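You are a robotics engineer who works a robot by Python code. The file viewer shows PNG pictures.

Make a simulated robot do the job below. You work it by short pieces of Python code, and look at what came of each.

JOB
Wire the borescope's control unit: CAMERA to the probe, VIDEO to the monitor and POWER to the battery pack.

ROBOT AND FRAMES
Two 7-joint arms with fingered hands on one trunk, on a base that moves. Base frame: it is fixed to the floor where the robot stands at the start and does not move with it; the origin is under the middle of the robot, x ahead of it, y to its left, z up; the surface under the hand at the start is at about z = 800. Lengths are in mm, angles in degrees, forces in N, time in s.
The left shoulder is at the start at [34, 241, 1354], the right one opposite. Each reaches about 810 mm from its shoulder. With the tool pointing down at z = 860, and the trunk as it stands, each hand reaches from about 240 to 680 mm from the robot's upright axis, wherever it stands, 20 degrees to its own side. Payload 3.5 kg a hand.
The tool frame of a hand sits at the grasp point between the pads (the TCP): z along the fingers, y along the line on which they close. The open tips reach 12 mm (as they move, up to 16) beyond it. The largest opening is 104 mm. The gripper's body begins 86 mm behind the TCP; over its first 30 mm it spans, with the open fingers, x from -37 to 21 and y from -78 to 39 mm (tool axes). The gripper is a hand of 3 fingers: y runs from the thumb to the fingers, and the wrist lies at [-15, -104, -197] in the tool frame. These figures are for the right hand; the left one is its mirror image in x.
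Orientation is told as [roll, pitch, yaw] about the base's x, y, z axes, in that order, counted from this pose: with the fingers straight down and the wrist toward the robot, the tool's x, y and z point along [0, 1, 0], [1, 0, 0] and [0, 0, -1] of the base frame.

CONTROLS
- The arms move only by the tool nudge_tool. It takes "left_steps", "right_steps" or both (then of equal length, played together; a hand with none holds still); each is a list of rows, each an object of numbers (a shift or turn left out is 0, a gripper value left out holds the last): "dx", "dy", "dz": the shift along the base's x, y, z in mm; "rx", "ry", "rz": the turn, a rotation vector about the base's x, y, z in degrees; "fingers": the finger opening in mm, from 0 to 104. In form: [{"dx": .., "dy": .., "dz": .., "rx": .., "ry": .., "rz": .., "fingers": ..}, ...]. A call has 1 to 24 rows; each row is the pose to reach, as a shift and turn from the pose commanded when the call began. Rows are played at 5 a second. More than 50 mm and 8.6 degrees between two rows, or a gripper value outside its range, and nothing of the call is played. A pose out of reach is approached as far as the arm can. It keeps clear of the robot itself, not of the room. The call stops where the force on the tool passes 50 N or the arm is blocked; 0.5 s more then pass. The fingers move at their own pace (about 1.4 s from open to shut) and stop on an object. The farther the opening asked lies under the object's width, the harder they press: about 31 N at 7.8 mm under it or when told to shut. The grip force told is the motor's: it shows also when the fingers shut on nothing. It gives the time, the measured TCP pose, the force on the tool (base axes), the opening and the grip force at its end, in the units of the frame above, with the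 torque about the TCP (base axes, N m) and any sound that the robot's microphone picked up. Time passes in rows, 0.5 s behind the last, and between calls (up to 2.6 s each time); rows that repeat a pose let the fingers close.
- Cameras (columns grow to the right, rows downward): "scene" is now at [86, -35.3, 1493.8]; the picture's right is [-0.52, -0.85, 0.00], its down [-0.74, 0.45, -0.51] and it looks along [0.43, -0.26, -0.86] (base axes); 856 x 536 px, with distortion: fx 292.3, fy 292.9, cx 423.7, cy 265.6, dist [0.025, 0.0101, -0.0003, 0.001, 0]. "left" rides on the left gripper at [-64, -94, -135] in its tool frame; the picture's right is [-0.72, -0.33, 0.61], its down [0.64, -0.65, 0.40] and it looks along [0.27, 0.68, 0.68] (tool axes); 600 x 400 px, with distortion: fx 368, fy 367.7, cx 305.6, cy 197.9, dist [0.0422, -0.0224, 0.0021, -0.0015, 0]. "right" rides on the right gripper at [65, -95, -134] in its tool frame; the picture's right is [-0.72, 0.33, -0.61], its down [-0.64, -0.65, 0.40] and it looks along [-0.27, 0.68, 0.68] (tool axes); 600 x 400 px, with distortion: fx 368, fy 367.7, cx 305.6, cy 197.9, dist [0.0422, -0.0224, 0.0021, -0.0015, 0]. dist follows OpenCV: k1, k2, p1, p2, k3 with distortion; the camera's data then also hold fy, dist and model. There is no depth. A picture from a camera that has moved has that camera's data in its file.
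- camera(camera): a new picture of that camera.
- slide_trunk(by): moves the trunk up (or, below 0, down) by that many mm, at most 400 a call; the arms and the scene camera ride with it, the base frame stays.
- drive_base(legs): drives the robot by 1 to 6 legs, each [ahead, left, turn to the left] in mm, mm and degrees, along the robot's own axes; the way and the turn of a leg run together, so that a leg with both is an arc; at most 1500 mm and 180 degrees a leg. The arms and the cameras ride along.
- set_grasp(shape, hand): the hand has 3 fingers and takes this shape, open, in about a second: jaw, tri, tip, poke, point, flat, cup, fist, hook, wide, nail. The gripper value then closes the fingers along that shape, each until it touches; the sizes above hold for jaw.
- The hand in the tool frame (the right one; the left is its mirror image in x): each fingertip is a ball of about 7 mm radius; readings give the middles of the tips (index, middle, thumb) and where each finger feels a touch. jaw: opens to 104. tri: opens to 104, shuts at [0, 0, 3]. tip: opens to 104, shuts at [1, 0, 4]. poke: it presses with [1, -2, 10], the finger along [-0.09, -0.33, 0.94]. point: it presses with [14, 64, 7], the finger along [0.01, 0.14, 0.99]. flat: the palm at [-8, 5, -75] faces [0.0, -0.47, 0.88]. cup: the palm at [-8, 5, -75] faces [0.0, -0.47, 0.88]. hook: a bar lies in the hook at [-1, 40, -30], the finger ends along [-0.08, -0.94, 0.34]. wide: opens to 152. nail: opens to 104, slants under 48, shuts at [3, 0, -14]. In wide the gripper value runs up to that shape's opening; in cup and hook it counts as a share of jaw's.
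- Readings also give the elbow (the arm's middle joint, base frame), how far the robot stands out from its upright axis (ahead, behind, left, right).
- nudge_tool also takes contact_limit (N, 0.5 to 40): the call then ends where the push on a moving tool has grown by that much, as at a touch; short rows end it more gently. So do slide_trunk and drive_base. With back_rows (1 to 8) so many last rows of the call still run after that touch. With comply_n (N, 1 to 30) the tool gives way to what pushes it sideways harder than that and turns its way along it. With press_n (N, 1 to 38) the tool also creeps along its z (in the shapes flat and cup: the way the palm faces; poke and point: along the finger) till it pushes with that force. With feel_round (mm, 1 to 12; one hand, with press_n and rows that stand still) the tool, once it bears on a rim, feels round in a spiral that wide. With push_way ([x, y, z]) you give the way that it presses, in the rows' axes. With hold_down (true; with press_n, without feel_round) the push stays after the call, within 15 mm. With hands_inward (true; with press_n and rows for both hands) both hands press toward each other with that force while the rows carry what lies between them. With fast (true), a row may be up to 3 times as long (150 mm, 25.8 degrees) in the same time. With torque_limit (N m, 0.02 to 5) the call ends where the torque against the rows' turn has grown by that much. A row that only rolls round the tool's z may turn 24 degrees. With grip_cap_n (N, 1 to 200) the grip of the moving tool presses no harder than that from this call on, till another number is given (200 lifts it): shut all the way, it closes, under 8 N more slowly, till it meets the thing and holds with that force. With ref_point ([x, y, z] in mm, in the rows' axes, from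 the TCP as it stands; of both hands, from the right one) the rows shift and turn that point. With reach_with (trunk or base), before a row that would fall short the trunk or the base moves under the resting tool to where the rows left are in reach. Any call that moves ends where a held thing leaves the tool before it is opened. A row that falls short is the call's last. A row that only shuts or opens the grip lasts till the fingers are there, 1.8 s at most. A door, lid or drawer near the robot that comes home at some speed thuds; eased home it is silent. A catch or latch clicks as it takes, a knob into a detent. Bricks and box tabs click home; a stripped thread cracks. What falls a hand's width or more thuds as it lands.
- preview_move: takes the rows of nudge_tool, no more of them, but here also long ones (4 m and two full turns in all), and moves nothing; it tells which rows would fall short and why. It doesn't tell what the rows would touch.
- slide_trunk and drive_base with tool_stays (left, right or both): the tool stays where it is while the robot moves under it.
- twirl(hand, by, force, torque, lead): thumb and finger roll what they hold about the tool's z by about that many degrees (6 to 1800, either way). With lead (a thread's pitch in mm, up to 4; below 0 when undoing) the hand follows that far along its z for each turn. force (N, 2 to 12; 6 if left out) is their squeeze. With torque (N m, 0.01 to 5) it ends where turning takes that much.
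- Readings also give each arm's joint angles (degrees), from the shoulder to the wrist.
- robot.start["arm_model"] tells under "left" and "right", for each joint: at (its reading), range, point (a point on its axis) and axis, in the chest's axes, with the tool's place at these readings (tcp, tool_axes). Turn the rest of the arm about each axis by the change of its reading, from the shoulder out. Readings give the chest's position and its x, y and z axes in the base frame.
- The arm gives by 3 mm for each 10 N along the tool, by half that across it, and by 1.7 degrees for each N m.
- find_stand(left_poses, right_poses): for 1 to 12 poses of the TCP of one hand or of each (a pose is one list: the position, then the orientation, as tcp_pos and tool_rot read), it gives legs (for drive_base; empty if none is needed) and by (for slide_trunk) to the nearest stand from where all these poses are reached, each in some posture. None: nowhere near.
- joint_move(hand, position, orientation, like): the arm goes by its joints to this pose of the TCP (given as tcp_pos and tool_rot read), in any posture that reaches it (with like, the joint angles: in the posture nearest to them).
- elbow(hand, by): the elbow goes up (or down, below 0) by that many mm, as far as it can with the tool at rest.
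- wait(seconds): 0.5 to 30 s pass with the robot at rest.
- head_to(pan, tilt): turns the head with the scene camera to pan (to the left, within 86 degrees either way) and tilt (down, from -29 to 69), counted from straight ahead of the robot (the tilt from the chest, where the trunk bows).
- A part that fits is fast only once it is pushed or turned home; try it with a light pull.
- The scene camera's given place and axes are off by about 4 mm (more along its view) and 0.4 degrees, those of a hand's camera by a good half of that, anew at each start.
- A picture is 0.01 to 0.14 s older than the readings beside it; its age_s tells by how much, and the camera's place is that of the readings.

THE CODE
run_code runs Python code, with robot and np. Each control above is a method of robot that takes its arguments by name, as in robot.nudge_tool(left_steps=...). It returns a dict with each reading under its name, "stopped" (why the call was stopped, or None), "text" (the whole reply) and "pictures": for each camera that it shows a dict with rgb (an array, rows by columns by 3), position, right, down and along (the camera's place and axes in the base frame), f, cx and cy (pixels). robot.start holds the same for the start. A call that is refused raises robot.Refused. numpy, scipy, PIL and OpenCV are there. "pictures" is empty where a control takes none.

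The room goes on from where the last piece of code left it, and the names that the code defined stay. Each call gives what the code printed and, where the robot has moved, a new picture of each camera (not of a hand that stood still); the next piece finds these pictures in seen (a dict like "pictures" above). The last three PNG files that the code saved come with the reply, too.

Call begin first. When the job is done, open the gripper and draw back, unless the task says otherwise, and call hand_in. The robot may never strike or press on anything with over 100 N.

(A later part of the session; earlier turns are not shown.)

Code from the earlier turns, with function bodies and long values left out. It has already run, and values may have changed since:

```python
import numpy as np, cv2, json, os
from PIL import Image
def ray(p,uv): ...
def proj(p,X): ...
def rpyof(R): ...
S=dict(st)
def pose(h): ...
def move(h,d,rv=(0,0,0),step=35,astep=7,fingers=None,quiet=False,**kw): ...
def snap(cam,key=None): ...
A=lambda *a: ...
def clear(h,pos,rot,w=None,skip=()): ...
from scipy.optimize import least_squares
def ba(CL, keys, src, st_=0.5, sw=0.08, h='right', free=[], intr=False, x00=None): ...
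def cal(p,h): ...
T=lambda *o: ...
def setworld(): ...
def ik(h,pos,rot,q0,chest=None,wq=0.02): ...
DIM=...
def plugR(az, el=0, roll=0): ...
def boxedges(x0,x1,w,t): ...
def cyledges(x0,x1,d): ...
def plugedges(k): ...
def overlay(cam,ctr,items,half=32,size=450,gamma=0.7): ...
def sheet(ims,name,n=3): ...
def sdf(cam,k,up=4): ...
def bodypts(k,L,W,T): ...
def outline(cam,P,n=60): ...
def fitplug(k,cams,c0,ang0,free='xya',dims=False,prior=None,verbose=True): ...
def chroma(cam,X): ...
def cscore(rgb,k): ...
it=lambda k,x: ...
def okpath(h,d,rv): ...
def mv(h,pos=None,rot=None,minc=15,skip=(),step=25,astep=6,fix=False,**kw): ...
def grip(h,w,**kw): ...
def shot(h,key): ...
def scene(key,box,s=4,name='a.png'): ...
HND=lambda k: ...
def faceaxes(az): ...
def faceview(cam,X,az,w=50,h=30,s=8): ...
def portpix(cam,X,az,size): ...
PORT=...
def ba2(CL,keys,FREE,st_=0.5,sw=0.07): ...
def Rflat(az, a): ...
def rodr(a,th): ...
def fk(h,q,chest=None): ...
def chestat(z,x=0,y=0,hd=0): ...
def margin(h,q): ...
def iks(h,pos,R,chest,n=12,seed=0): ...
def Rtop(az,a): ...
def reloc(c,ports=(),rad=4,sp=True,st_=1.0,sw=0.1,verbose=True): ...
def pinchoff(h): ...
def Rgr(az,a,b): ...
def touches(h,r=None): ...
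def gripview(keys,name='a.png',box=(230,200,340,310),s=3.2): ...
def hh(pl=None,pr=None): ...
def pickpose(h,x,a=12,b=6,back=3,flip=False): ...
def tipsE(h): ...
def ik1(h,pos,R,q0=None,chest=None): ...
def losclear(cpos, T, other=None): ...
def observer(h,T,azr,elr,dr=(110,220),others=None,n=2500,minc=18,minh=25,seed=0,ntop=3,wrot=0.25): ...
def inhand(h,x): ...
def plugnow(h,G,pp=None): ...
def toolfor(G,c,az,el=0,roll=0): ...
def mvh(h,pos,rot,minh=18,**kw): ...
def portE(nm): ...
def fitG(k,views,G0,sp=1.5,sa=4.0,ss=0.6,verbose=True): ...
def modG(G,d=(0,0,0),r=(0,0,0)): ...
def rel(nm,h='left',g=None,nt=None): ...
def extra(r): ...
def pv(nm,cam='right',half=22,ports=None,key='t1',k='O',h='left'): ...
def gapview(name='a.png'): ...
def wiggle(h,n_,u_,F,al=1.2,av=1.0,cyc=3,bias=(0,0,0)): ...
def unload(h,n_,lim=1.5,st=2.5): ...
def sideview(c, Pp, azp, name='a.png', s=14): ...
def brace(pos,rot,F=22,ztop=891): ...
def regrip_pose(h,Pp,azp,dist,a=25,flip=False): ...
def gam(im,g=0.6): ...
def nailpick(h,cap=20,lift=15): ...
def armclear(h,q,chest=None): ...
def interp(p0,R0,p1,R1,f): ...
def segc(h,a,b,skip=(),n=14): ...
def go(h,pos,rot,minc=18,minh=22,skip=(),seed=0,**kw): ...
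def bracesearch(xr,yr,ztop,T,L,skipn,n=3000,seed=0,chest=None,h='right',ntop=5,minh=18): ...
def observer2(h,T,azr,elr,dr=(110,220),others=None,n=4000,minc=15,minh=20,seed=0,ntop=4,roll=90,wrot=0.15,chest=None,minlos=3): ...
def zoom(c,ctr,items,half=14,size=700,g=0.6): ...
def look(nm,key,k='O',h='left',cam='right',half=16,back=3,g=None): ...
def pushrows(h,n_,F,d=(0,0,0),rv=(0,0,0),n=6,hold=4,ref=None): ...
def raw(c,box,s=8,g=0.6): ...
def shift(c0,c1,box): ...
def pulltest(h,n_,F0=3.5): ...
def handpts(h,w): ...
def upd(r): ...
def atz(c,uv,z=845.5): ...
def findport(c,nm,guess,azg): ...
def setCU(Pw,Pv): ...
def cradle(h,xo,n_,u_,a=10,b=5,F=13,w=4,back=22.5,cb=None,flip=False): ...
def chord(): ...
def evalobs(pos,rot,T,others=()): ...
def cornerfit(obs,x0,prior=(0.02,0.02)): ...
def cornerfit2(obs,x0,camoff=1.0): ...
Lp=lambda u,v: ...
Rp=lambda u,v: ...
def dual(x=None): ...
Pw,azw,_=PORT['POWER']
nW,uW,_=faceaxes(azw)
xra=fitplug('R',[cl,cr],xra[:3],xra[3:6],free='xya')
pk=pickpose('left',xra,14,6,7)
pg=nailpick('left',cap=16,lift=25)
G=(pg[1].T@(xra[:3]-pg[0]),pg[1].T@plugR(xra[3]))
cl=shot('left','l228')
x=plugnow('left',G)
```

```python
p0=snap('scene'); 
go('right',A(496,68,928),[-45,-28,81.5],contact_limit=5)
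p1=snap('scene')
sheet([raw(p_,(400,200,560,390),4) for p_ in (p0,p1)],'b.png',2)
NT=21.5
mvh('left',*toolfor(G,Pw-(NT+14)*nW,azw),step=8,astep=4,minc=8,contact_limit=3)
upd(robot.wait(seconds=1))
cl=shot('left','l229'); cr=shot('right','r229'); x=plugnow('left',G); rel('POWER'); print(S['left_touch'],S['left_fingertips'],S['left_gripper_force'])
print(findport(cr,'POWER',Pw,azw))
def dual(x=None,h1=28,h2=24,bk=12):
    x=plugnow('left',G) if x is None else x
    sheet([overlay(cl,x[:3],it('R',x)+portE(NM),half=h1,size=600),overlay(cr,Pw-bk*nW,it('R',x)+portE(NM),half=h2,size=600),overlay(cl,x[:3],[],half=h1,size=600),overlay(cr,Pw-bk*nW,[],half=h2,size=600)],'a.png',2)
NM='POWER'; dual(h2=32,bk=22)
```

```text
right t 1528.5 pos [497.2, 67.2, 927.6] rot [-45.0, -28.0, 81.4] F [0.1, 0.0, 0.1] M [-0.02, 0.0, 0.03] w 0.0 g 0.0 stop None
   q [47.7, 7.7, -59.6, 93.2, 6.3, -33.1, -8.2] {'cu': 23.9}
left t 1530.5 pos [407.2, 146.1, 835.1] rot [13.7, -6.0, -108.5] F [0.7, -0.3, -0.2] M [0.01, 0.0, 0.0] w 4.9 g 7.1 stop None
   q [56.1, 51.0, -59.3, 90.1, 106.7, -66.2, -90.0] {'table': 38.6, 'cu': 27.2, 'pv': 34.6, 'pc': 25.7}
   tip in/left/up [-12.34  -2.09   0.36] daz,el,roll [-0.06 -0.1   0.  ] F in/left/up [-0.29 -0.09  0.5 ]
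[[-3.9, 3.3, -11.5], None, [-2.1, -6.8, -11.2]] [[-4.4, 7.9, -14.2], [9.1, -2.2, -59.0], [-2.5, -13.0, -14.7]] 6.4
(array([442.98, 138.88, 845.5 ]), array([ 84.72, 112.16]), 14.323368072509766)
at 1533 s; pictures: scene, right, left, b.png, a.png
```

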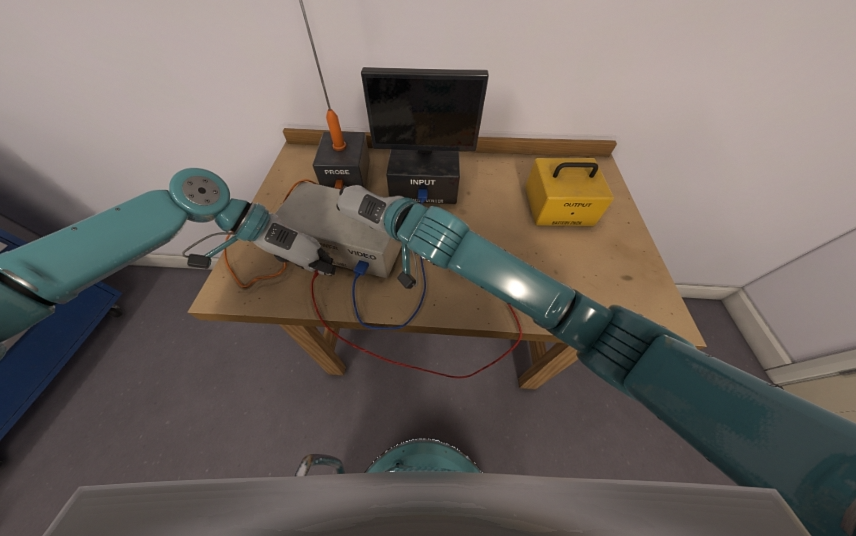

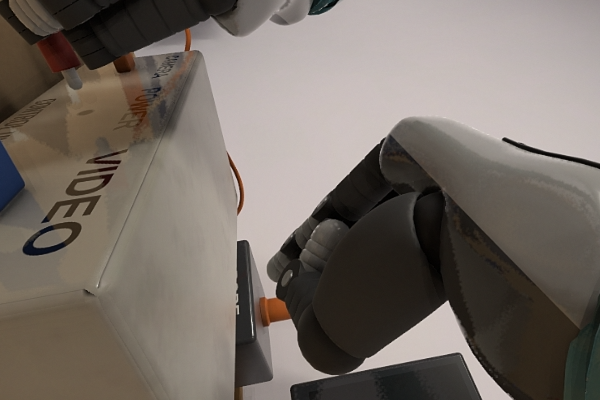

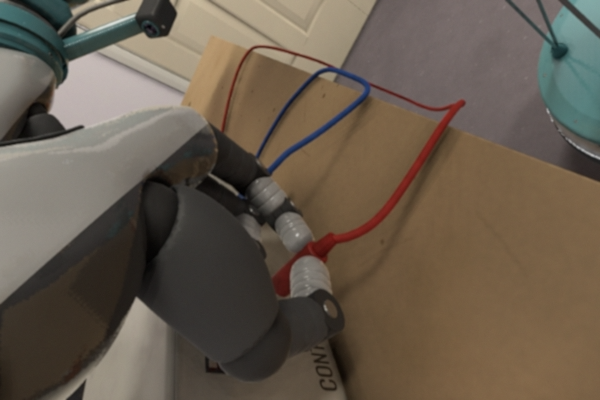

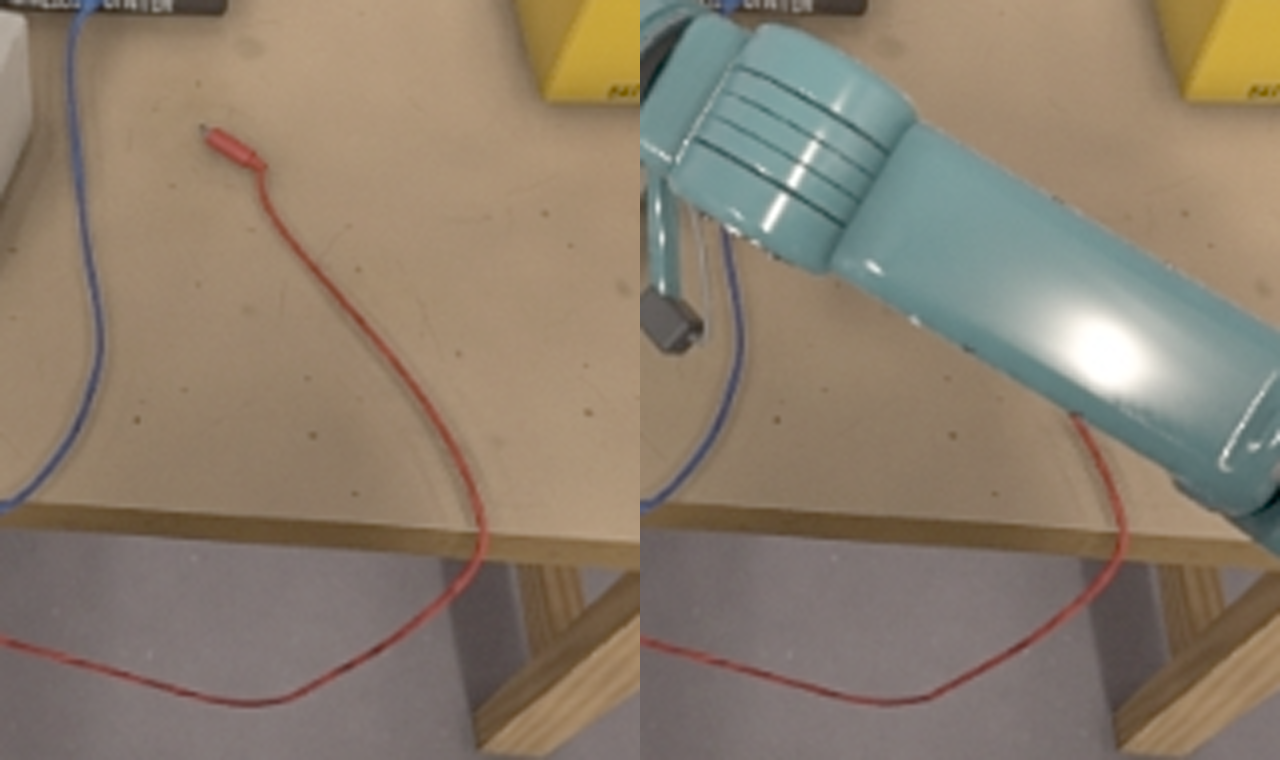

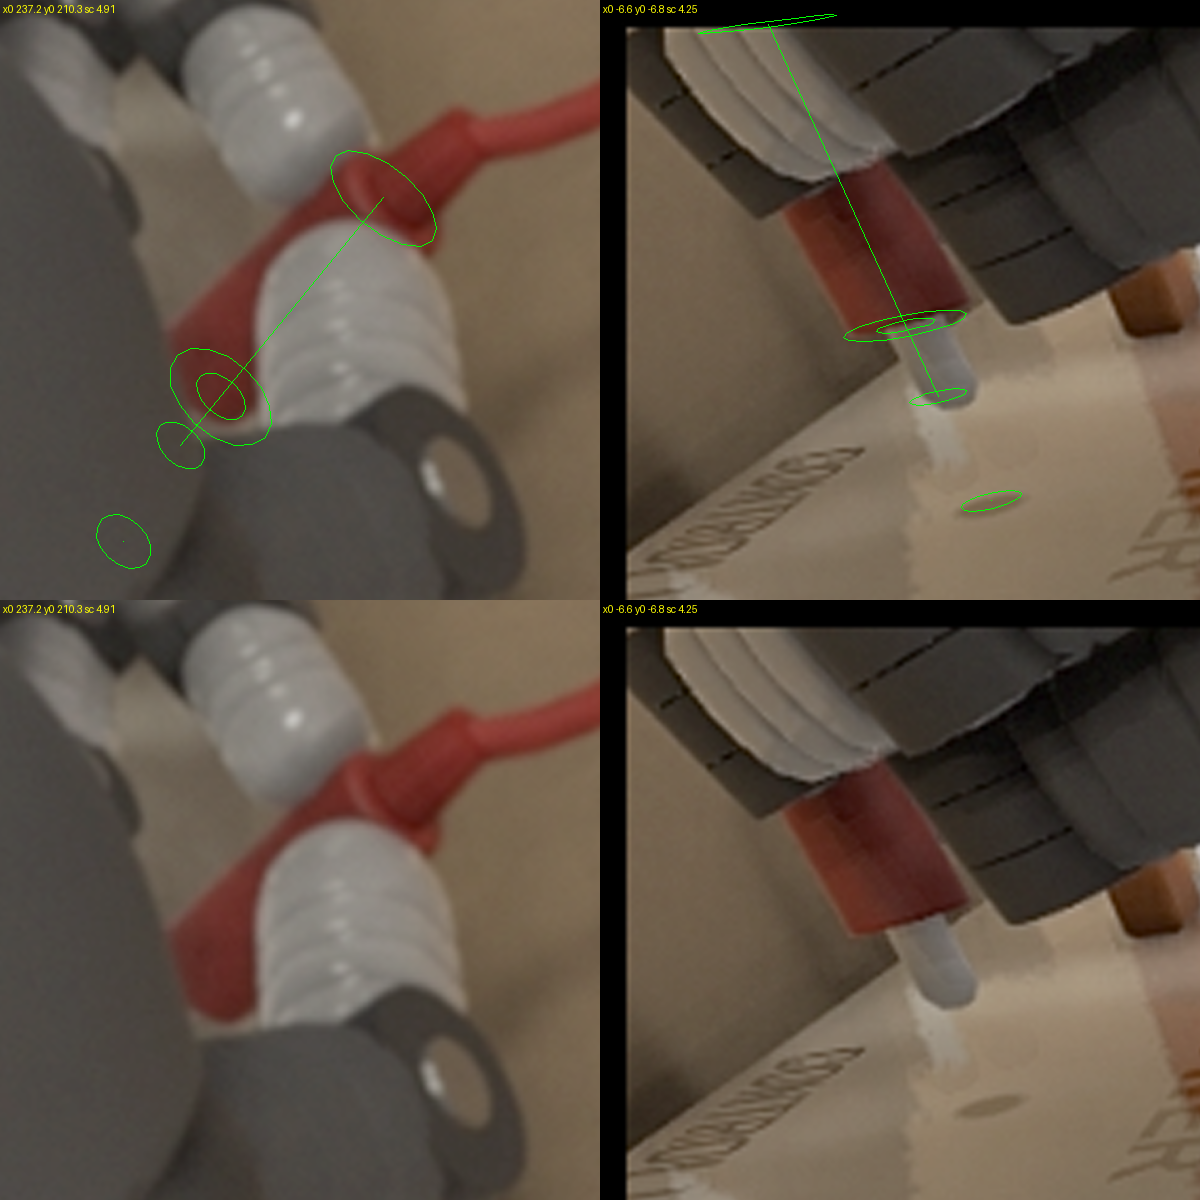

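```python
def cylfit(edges,pts,x0):
    def res(v):
        c=v[:3]; a_=plugR(v[3],v[4])[:,0]; r=[]
        for cam,uv,rad in edges:
            o,d=ray(cam,uv); w=np.cross(d,a_); r.append(2*(abs((c-o)@w)/np.linalg.norm(w)-rad))
        for cam,s,uv in pts: r+=list(0.6*(proj(cam,c+s*a_)[0]-uv))
        return np.r_[r,0.02*(v-x0[:5])]
    o=least_squares(res,x0[:5]); print('res',o.fun[:-5].round(1)); return np.r_[o.x,0]
Lp=lambda u,v:A(237.2+u/4.91,210.3+v/4.91); Rp=lambda u,v:A(-6.6+(u-600)/4.25,-6.8+v/4.25)
E=[(cr,Rp(786,210),5.75),(cr,Rp(850,332),5.75),(cr,Rp(886,162),5.75),(cr,Rp(968,302),5.75),
   (cr,Rp(888,332),2.75),(cr,Rp(922,392),2.75),(cr,Rp(945,316),2.75),(cr,Rp(975,378),2.75),
   (cl,Lp(170,330),5.75),(cl,Lp(352,160),5.75),(cl,Lp(437,248),5.75)]
P=[(cr,14,Rp(909,319)),(cl,-14,Lp(394,203)),(cl,14,Lp(212,372))]
xf=cylfit(E,P,x); print(x,xf); G2=inhand('left',xf); print(G2[0]); rel('POWER',g=G2); dual(xf,h2=32,bk=22)
```

```text
res [-1.2 -0.2 -1.6 -0.4 -0.4 -0.4  0.4 -0.3 -0.  -0.5 -0.5  0.5  0.2  0.9 -0.6 -0.4  0.5]
[410.18 147.92 845.9  -16.71  -0.1    0.  ] [409.4  147.34 845.8  -19.54   6.55   0.  ]
[  4.45  -0.7  -10.17]
   tip in/left/up [-13.1   -3.92   2.76] daz,el,roll [-2.89  6.55  0.  ] F in/left/up [-0.29 -0.09  0.5 ]
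at 1533 s; pictures: a.png
```

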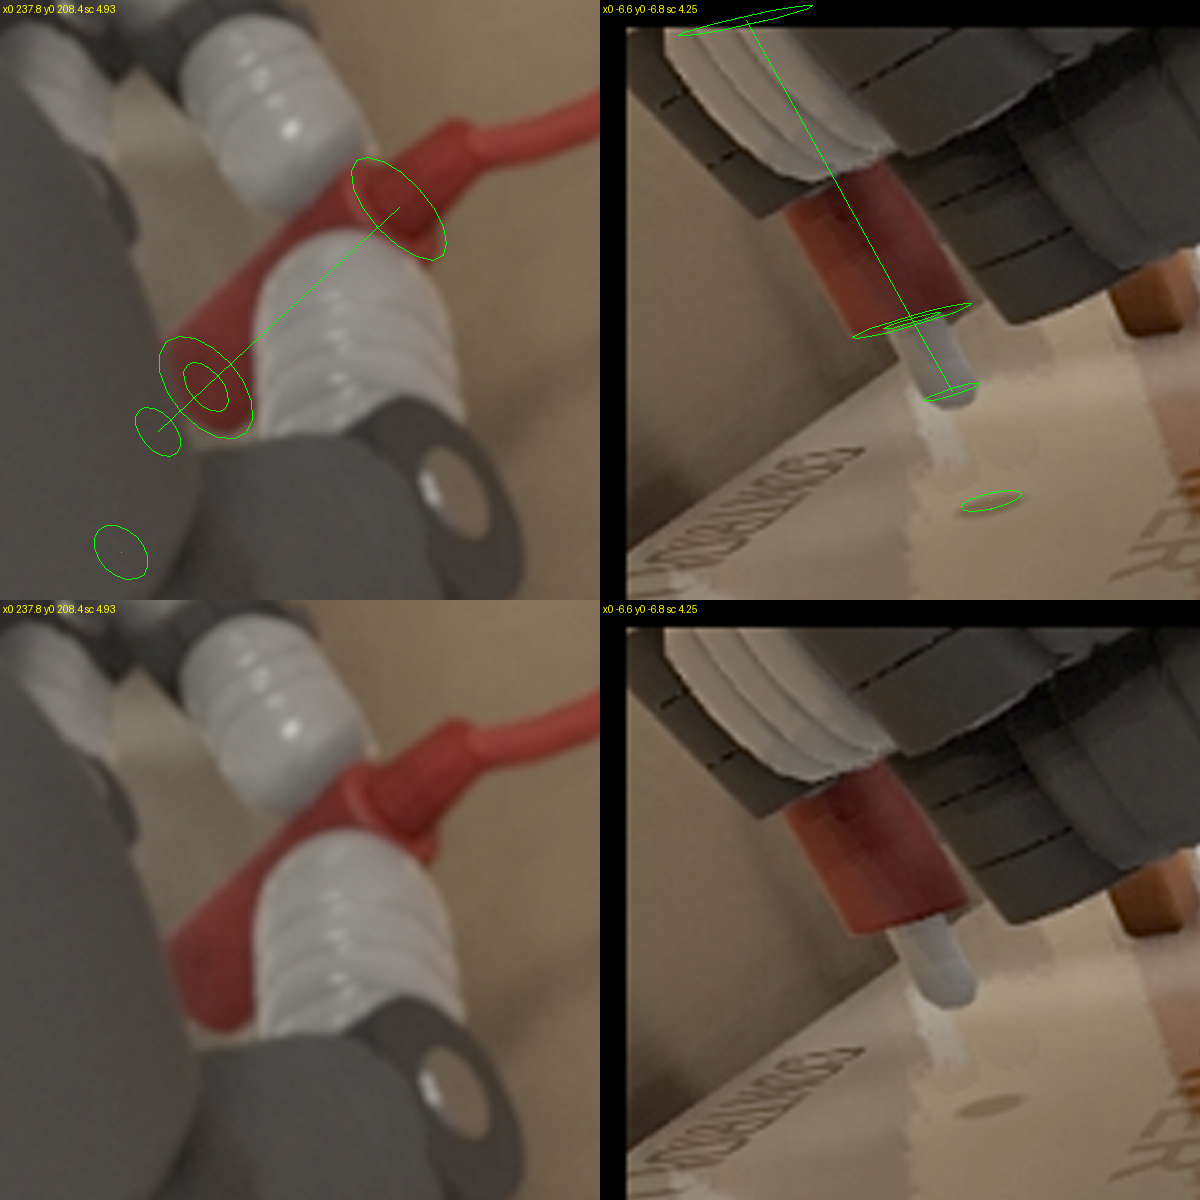

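```python
DIM['R']['nl']=9; NT=23.0
PORT['POWER']=(A(443.3,139.7,845.3),azw,PORT['POWER'][2]); Pw=PORT['POWER'][0]
G=(A(4.5,-1.3,-10.4),G2[1])
tp=toolfor(G,Pw-(NT+3.0)*nW,azw); print(rpyof(tp[1]),{k:v for k,v in clear('left',tp[0]+12*nW,tp[1]).items() if v<50})
mvh('left',*tp,step=3,astep=2,skip=('cu',),minc=8,contact_limit=3,fix=True)
upd(robot.wait(seconds=1))
cl=shot('left','l230'); cr=shot('right','r230'); rel('POWER'); print(S['left_touch'],S['left_fingertips'],S['left_gripper_force'])
dual(h2=20,bk=8)
```

```text
[   7.12   -5.83 -104.83] {'table': 39.1, 'cu': -1.0, 'pv': 32.5, 'pc': 26.2}
left t 1534.8 pos [414.6, 145.0, 835.7] rot [7.0, -6.1, -104.8] F [0.0, 0.7, -1.0] M [0.02, 0.01, -0.02] w 4.9 g 6.8 stop None
   q [59.2, 47.3, -60.6, 84.5, 106.5, -70.3, -84.4] {'table': 39.0, 'pv': 32.0, 'pc': 26.2}
   tip in/left/up [-2.59 -0.66  1.22] daz,el,roll [ 0.04  0.09 -0.37] F in/left/up [ 1.07 -0.1   0.  ]
[[-4.0, 2.2, -11.1], None, [-1.0, -6.2, -12.4]] [[-4.4, 7.9, -14.2], [9.1, -2.2, -59.0], [-2.5, -13.0, -14.7]] 7.1
at 1537 s; pictures: scene, left, a.png
```

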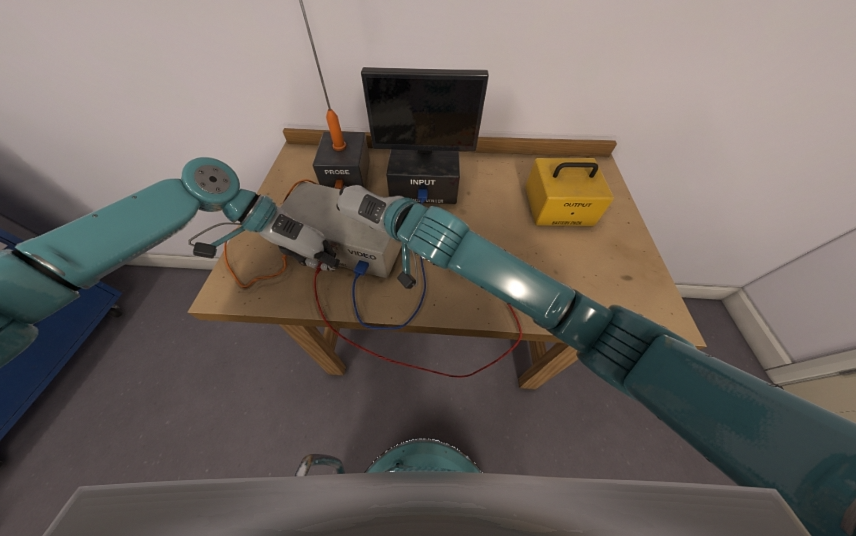

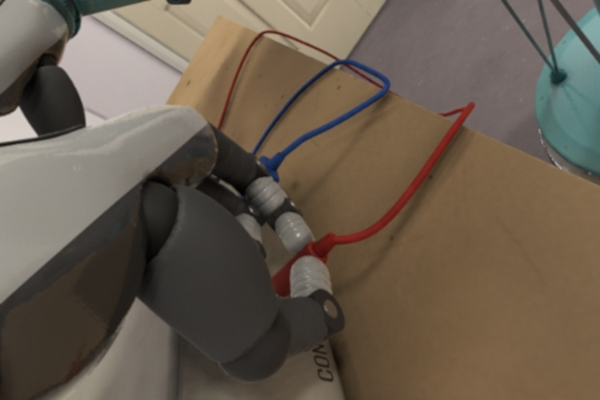

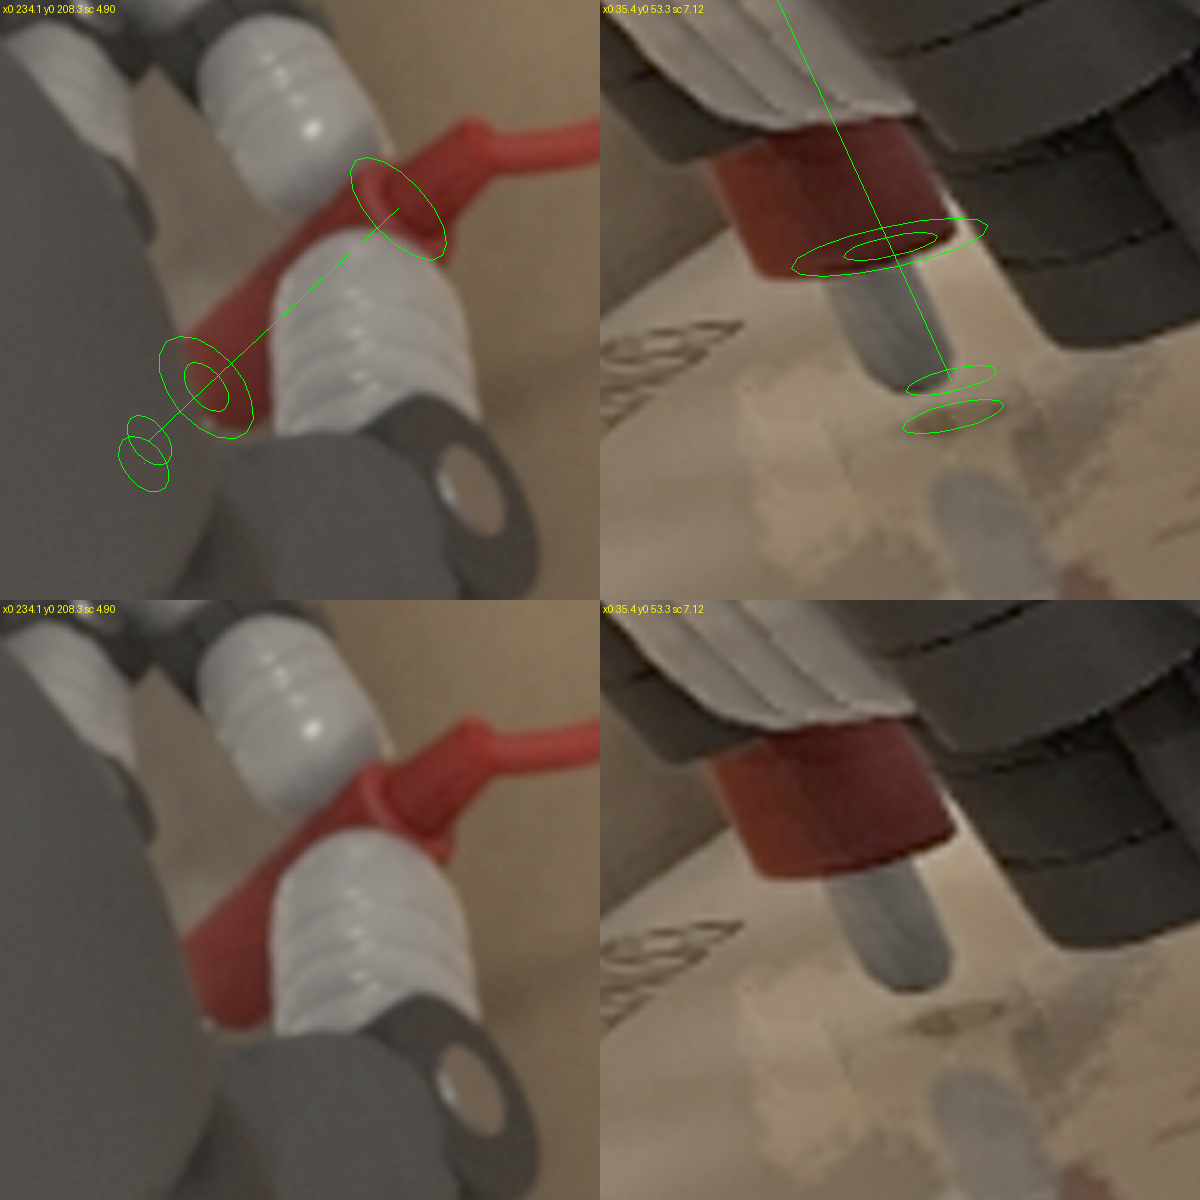

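```python
move('left',-2.0*uW+A(0,0,0.5)+1.3*nW,step=1,contact_limit=3); upd(robot.wait(seconds=1))
cl=shot('left','l231'); cr=shot('right','r231'); rel('POWER')
sheet([overlay(cr,Pw,portE('POWER'),half=11,size=700),overlay(cr,Pw,[],half=11,size=700)],'a.png',2)
o=proj(cr,[Pw,Pw+nW,Pw-uW,Pw+A(0,0,1)]); print(o[0],o[1:]-o[0])
```

```text
left t 1537.8 pos [417.6, 147.3, 834.6] rot [7.2, -6.2, -104.8] F [0.3, 0.0, -0.2] M [0.0, -0.02, -0.02] w 4.5 g 7.6 stop None
   tip in/left/up [-0.79  2.38  0.02] daz,el,roll [ 0.04  0.09 -0.37] F in/left/up [ 0.74 -0.72 -0.6 ]
[ 84.99 111.72] [[ 0.91  1.99]
 [ 0.72 -0.73]
 [ 2.18 -0.29]]
at 1540 s; pictures: scene, a.png
```

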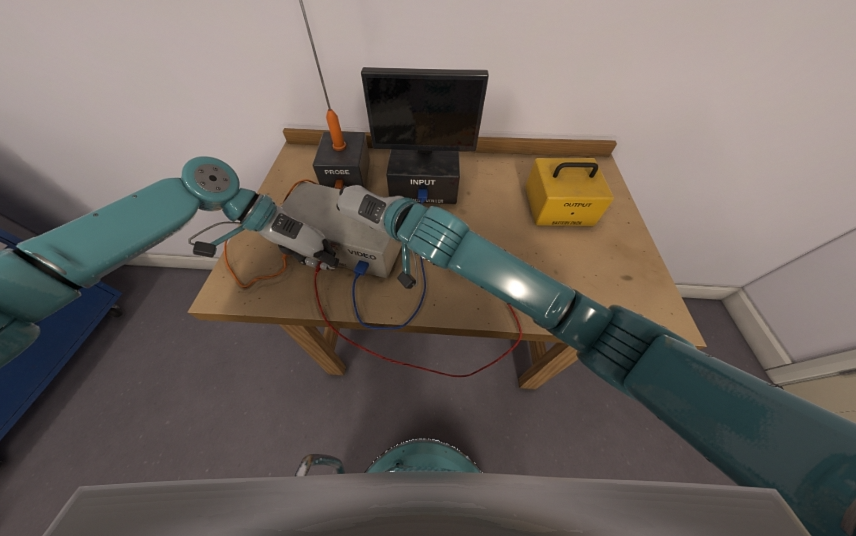

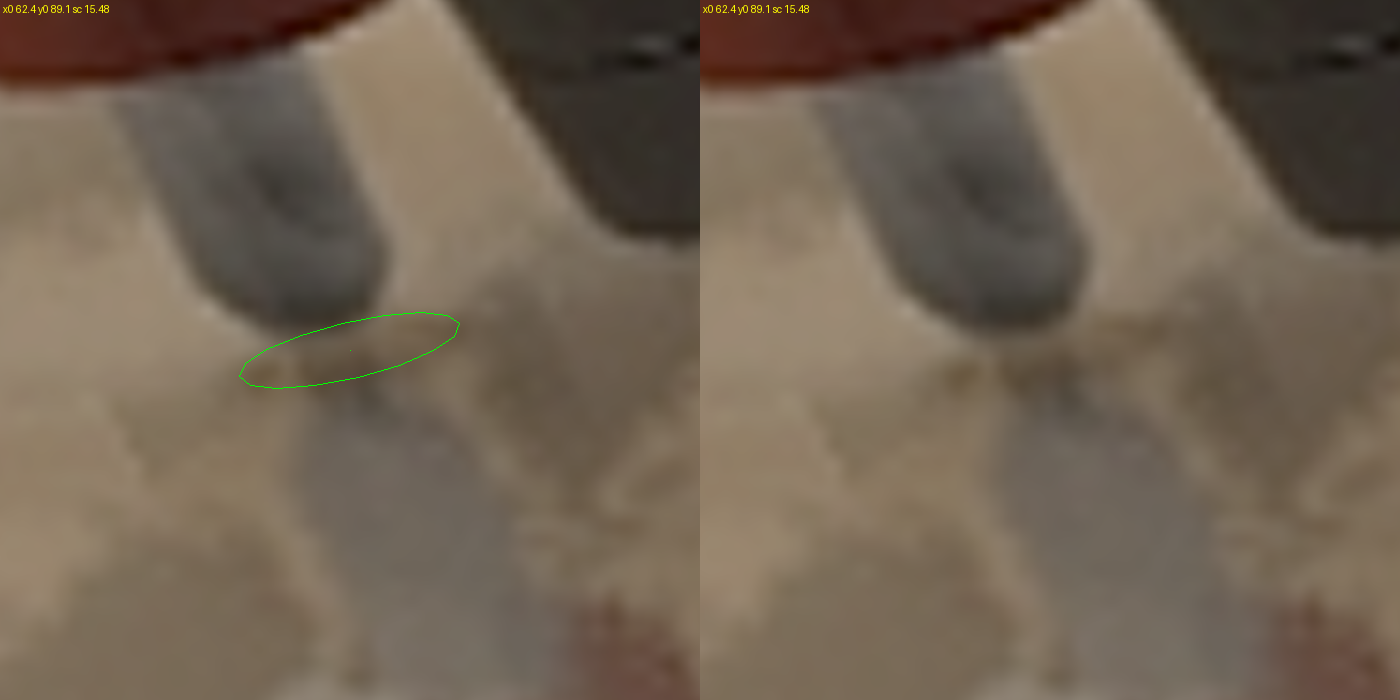

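```python
move('left',-0.3*uW+A(0,0,0.4),step=1)
r=move('left',9*nW,step=0.7,contact_limit=3.5); upd(robot.wait(seconds=0.5)); rel('POWER')
cl=shot('left','l232'); cr=shot('right','r232'); dual(h2=16,bk=4); print(S['left_touch'],S['left_fingertips'],S['left_gripper_force'])
```

```text
left t 1540.1 pos [417.5, 147.2, 834.6] rot [7.2, -6.2, -104.8] F [0.4, 0.2, -0.8] M [-0.01, -0.02, -0.01] w 4.5 g 6.5 stop None
left t 1542.4 pos [420.3, 144.7, 836.3] rot [7.3, -6.2, -104.7] F [-0.6, 0.7, 0.5] M [0.01, 0.0, 0.0] w 4.0 g 14.8 stop stopped in row 9 (left hand): the force on the tool changed by as much as was asked; the commanded pose now lies on the row's line, as far along as the tool got
   tip in/left/up [2.35 0.6  1.82] daz,el,roll [ 0.04  0.09 -0.37] F in/left/up [-1.91  0.79  0.4 ]
[[-3.2, 4.7, -11.0], None, [-2.3, -6.6, -10.7]] [[-4.2, 8.8, -13.6], [8.9, -2.2, -58.7], [-2.7, -12.2, -15.3]] 7.6
at 1544 s; pictures: scene, left, a.png
```

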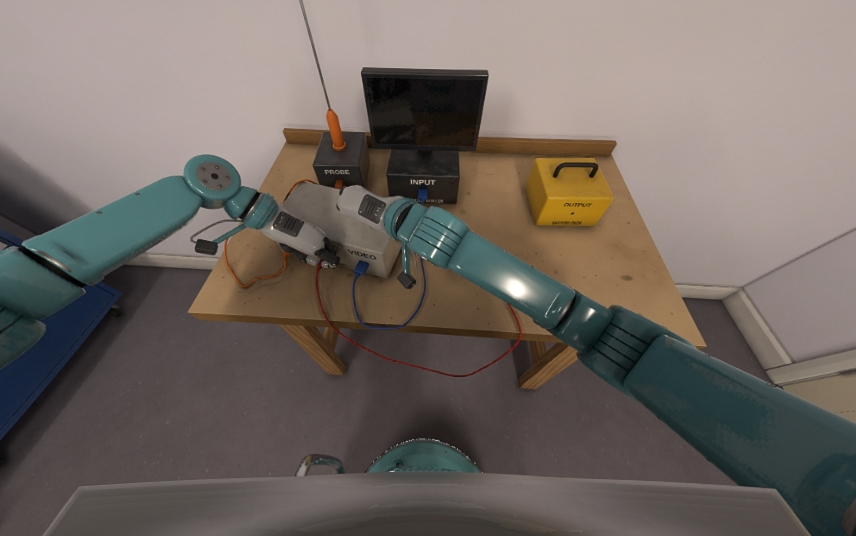

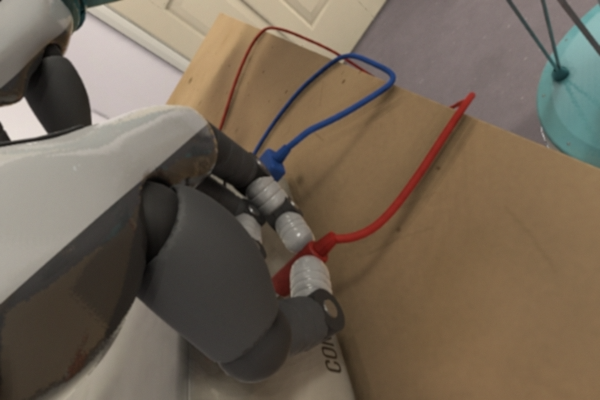

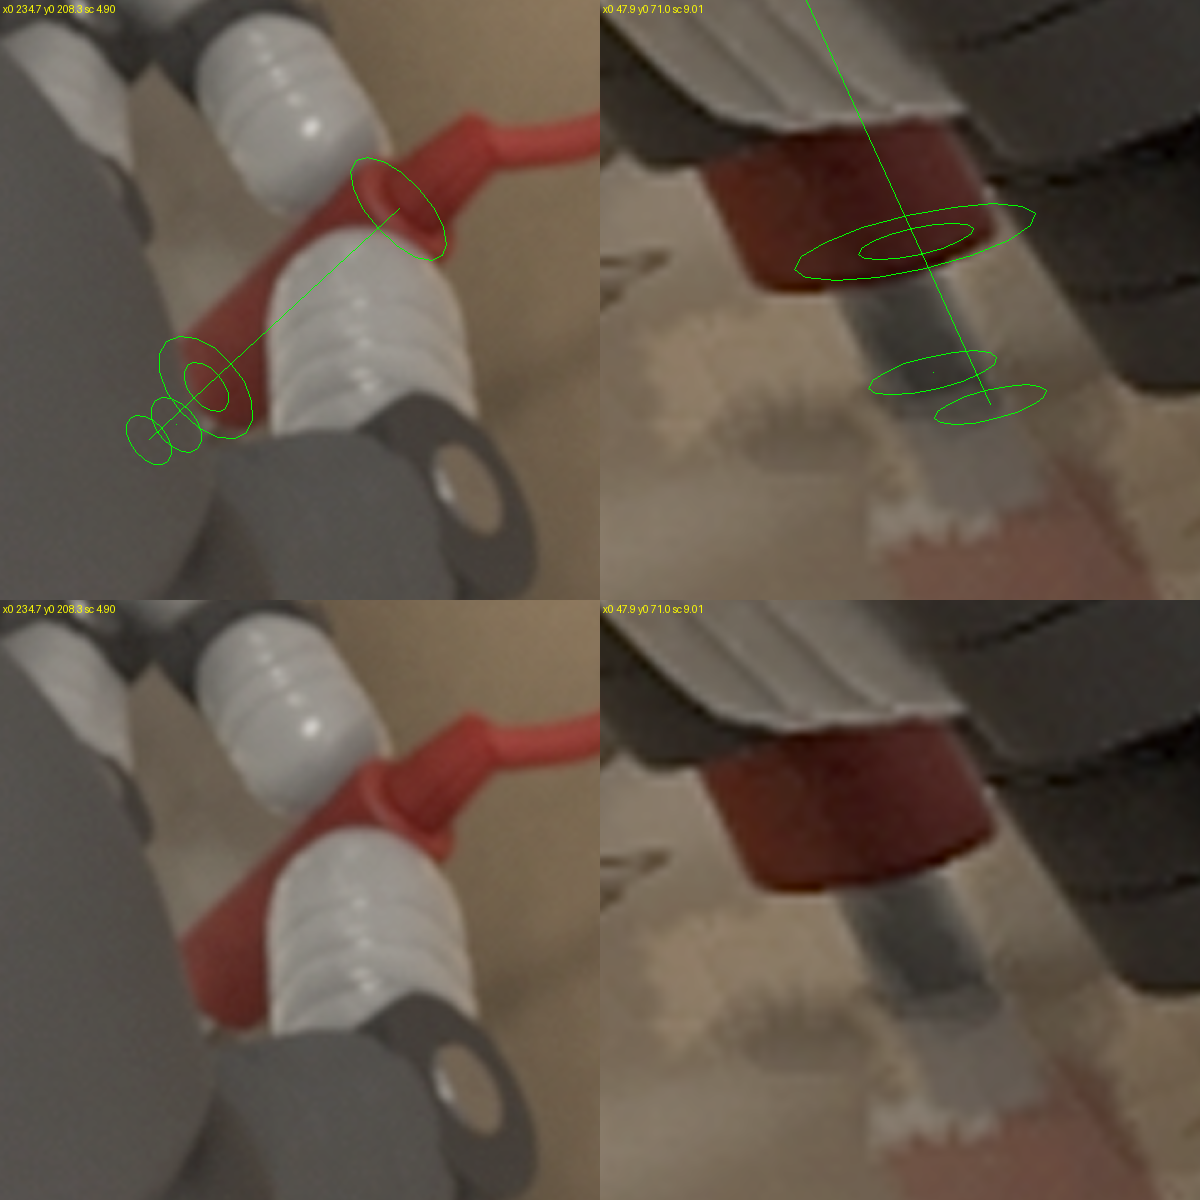

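```python
r=wiggle('left',nW,uW,6,al=0.6,av=0.6,cyc=3); rel('POWER')
cl=shot('left','l233'); cr=shot('right','r233'); dual(h2=16,bk=4); print(S['left_touch'],S['left_fingertips'],S['left_gripper_force'], clear('left',*pose('left'))['cu'])
```

```text
left t 1548.3 pos [422.8, 144.5, 835.5] rot [7.2, -6.1, -104.9] F [-5.1, 0.7, 0.2] M [0.0, -0.06, -0.04] w 4.2 g 16.3 stop None
   | stops so far: 1
   tip in/left/up [5.07 1.25 0.92] daz,el,roll [-0.06  0.09 -0.27] F in/left/up [-5.09 -0.79  0.2 ]
[[-5.5, 2.6, -10.6], None, [-3.8, -8.5, -10.8]] [[-5.9, 7.1, -14.4], [8.9, -2.2, -58.7], [-3.7, -12.1, -15.0]] 15.8 2.6
at 1549 s; pictures: scene, left, a.png
```

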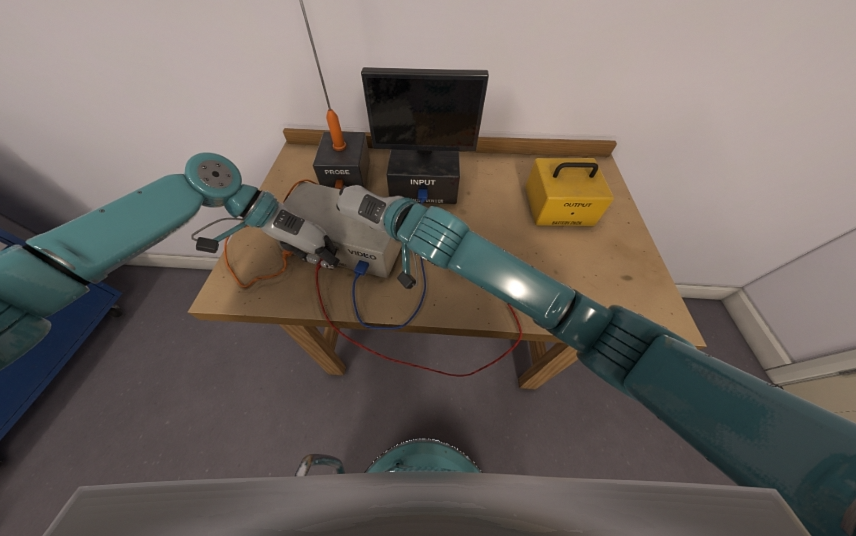

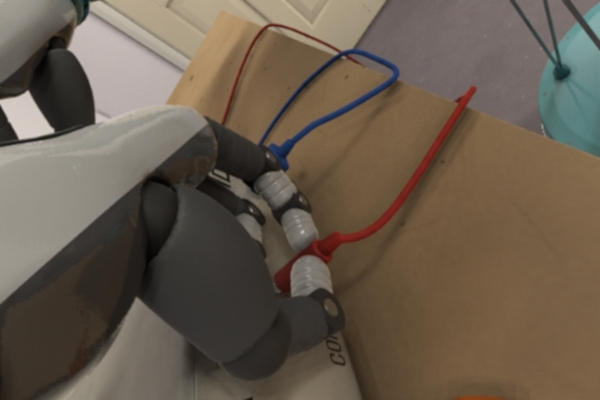

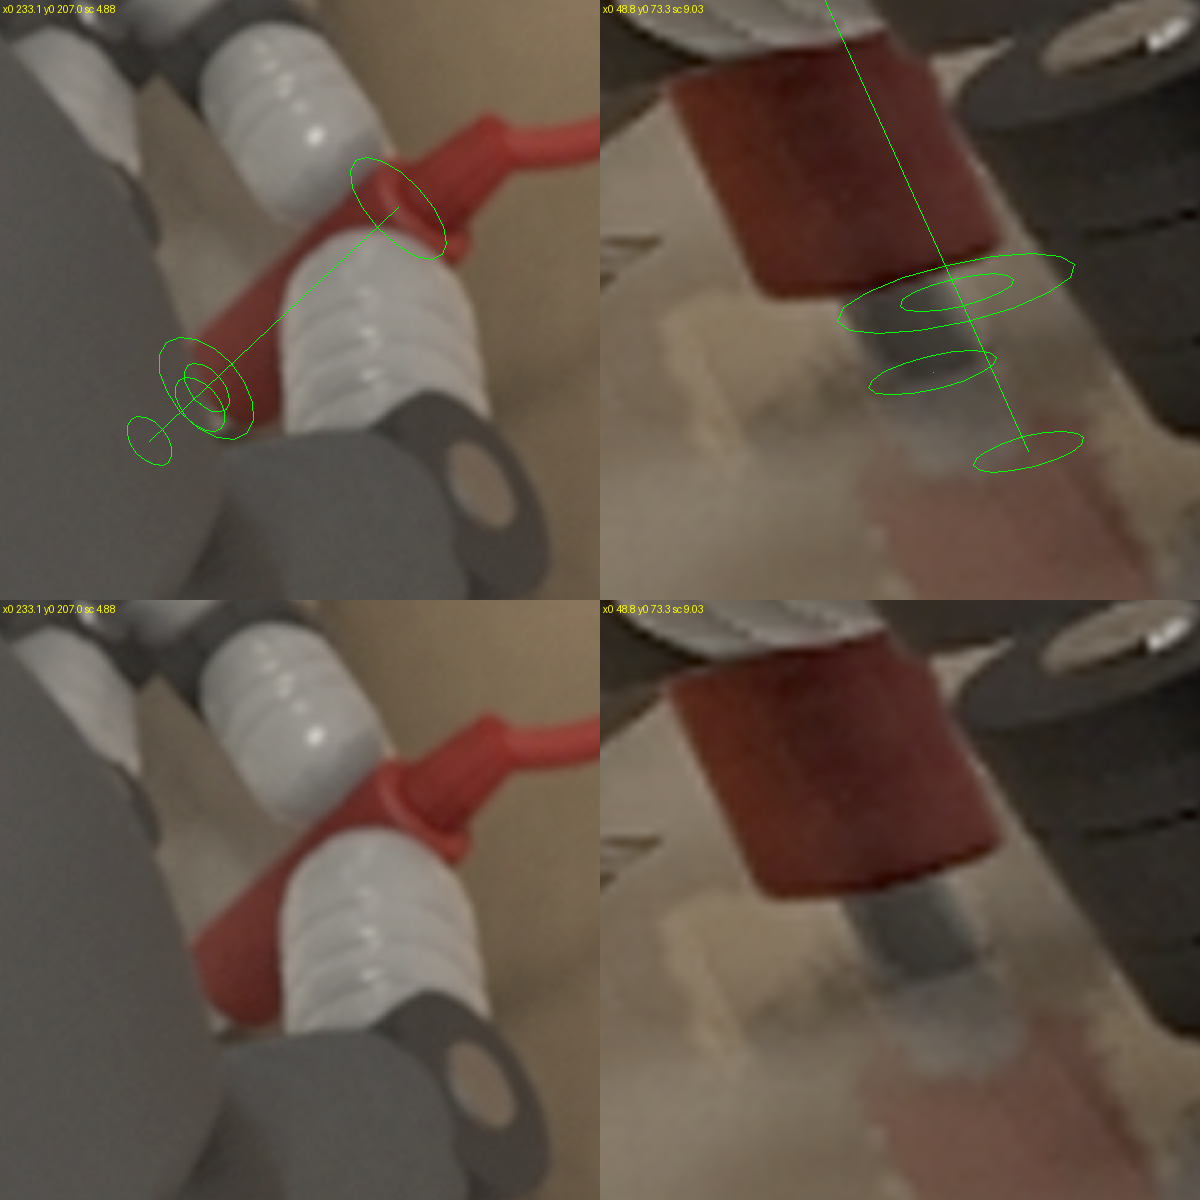

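```python
X,rr=handpts('left',S['left_width']); p,R=pose('left'); Xw=X@R.T+p
dd=(Pw-Xw)@nW-rr; ok=Xw[:,2]-rr<891
j=np.argsort(np.where(ok,dd,1e9))[:5]; print([(X[i].round(),rr[i],round(dd[i],1),Xw[i,2].round()) for i in j])
Image.fromarray(raw(cr,(0,0,300,200),5,0.6)).save('a.png')
```

```text
[(array([ 12.,  38., -41.]), 9.5, 3.3, 883.0), (array([ 12.,  30., -55.]), 10.0, 4.9, 896.0), (array([ 12.,  30., -55.]), 10.0, 4.9, 896.0), (array([ 12.,  26., -51.]), 9.75, 5.2, 891.0), (array([ 11.,  22., -46.]), 9.5, 5.5, 886.0)]
at 1549 s; pictures: a.png
```

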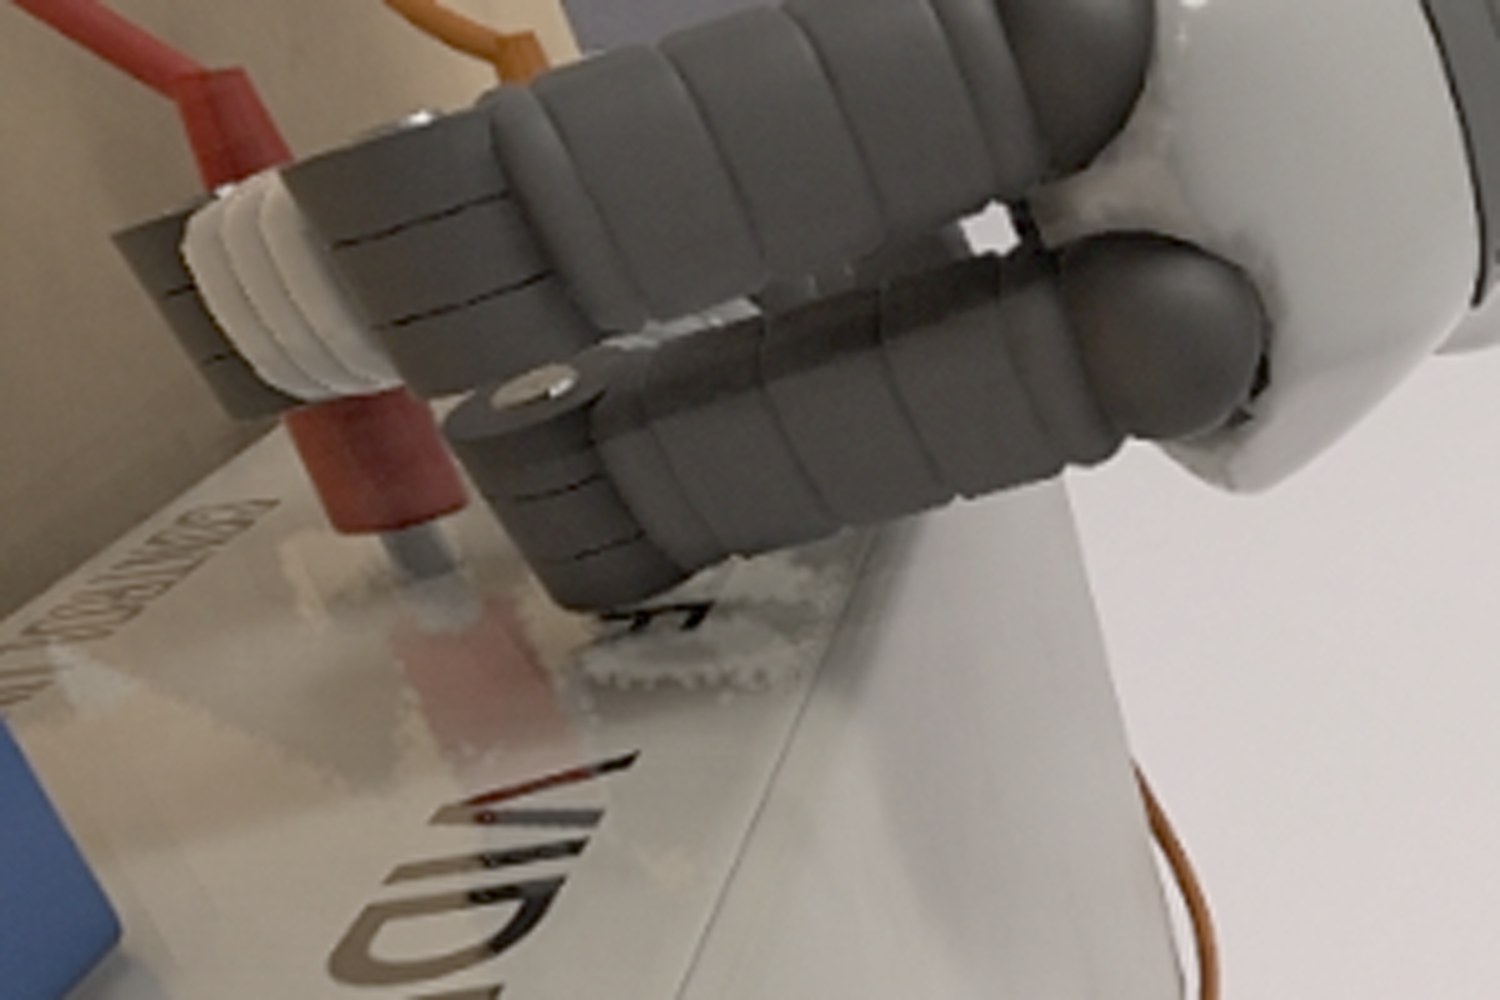

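```python
pushrows('left',nW,4,rv=9*uW,n=9,hold=4,ref=(-4.5,-3,-10.7)); print(S['left_touch'],S['left_fingertips'],S['left_gripper_force'],clear('left',*pose('left'))['cu'])
cr0=shot('right','r234')
grip('left',0,grip_cap_n=22,press_n=5,push_way=[float(v) for v in nW])
r=wiggle('left',nW,uW,10,al=0.6,av=0.6,cyc=3); rel('POWER')
cl=shot('left','l235'); cr=shot('right','r235'); print(S['left_touch'],S['left_fingertips'],S['left_gripper_force'], clear('left',*pose('left'))['cu'])
sheet([raw(c,(20,0,170,160),5,0.6) for c in (cr0,cr)],'a.png',2)
```

```text
left t 1552.1 pos [425.8, 143.3, 836.6] rot [15.9, -6.4, -105.6] F [-3.1, 0.1, -0.7] M [0.03, 0.01, -0.01] w 3.7 g 15.7 stop None
   | stops so far: 1
[[-4.1, 3.0, -8.7], None, [-2.0, -8.1, -8.3]] [[-5.9, 8.2, -13.1], [8.9, -2.2, -58.7], [-3.5, -12.9, -15.6]] 15.7 6.6
left t 1553.3 pos [425.9, 141.0, 837.1] rot [15.9, -6.5, -105.8] F [-5.0, -1.9, 0.9] M [0.0, -0.04, -0.02] w 4.2 g 22.0 stop None
   tips [[-3.9, 7.9, -13.1], [8.9, -2.2, -58.7], [-5.6, -12.8, -15.1]] [[1.1, 2.7, -8.1], None, [-2.2, -7.8, -7.8]]
left t 1557.7 pos [428.3, 142.2, 837.2] rot [15.8, -6.4, -105.8] F [-9.7, 2.8, 0.7] M [-0.05, -0.05, 0.04] w 3.4 g 21.9 stop None
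   | stops so far: 1
   tip in/left/up [9.11 0.66 6.37] daz,el,roll [-0.02  8.64 -0.37] F in/left/up [-10.1  -0.1   0.7]
[[0.2, 3.6, -6.7], None, [0.1, -7.7, -7.1]] [[-3.8, 8.2, -13.2], [8.9, -2.2, -58.7], [-2.5, -12.2, -14.6]] 22.1 2.4
at 1559 s; pictures: scene, left, a.png
```

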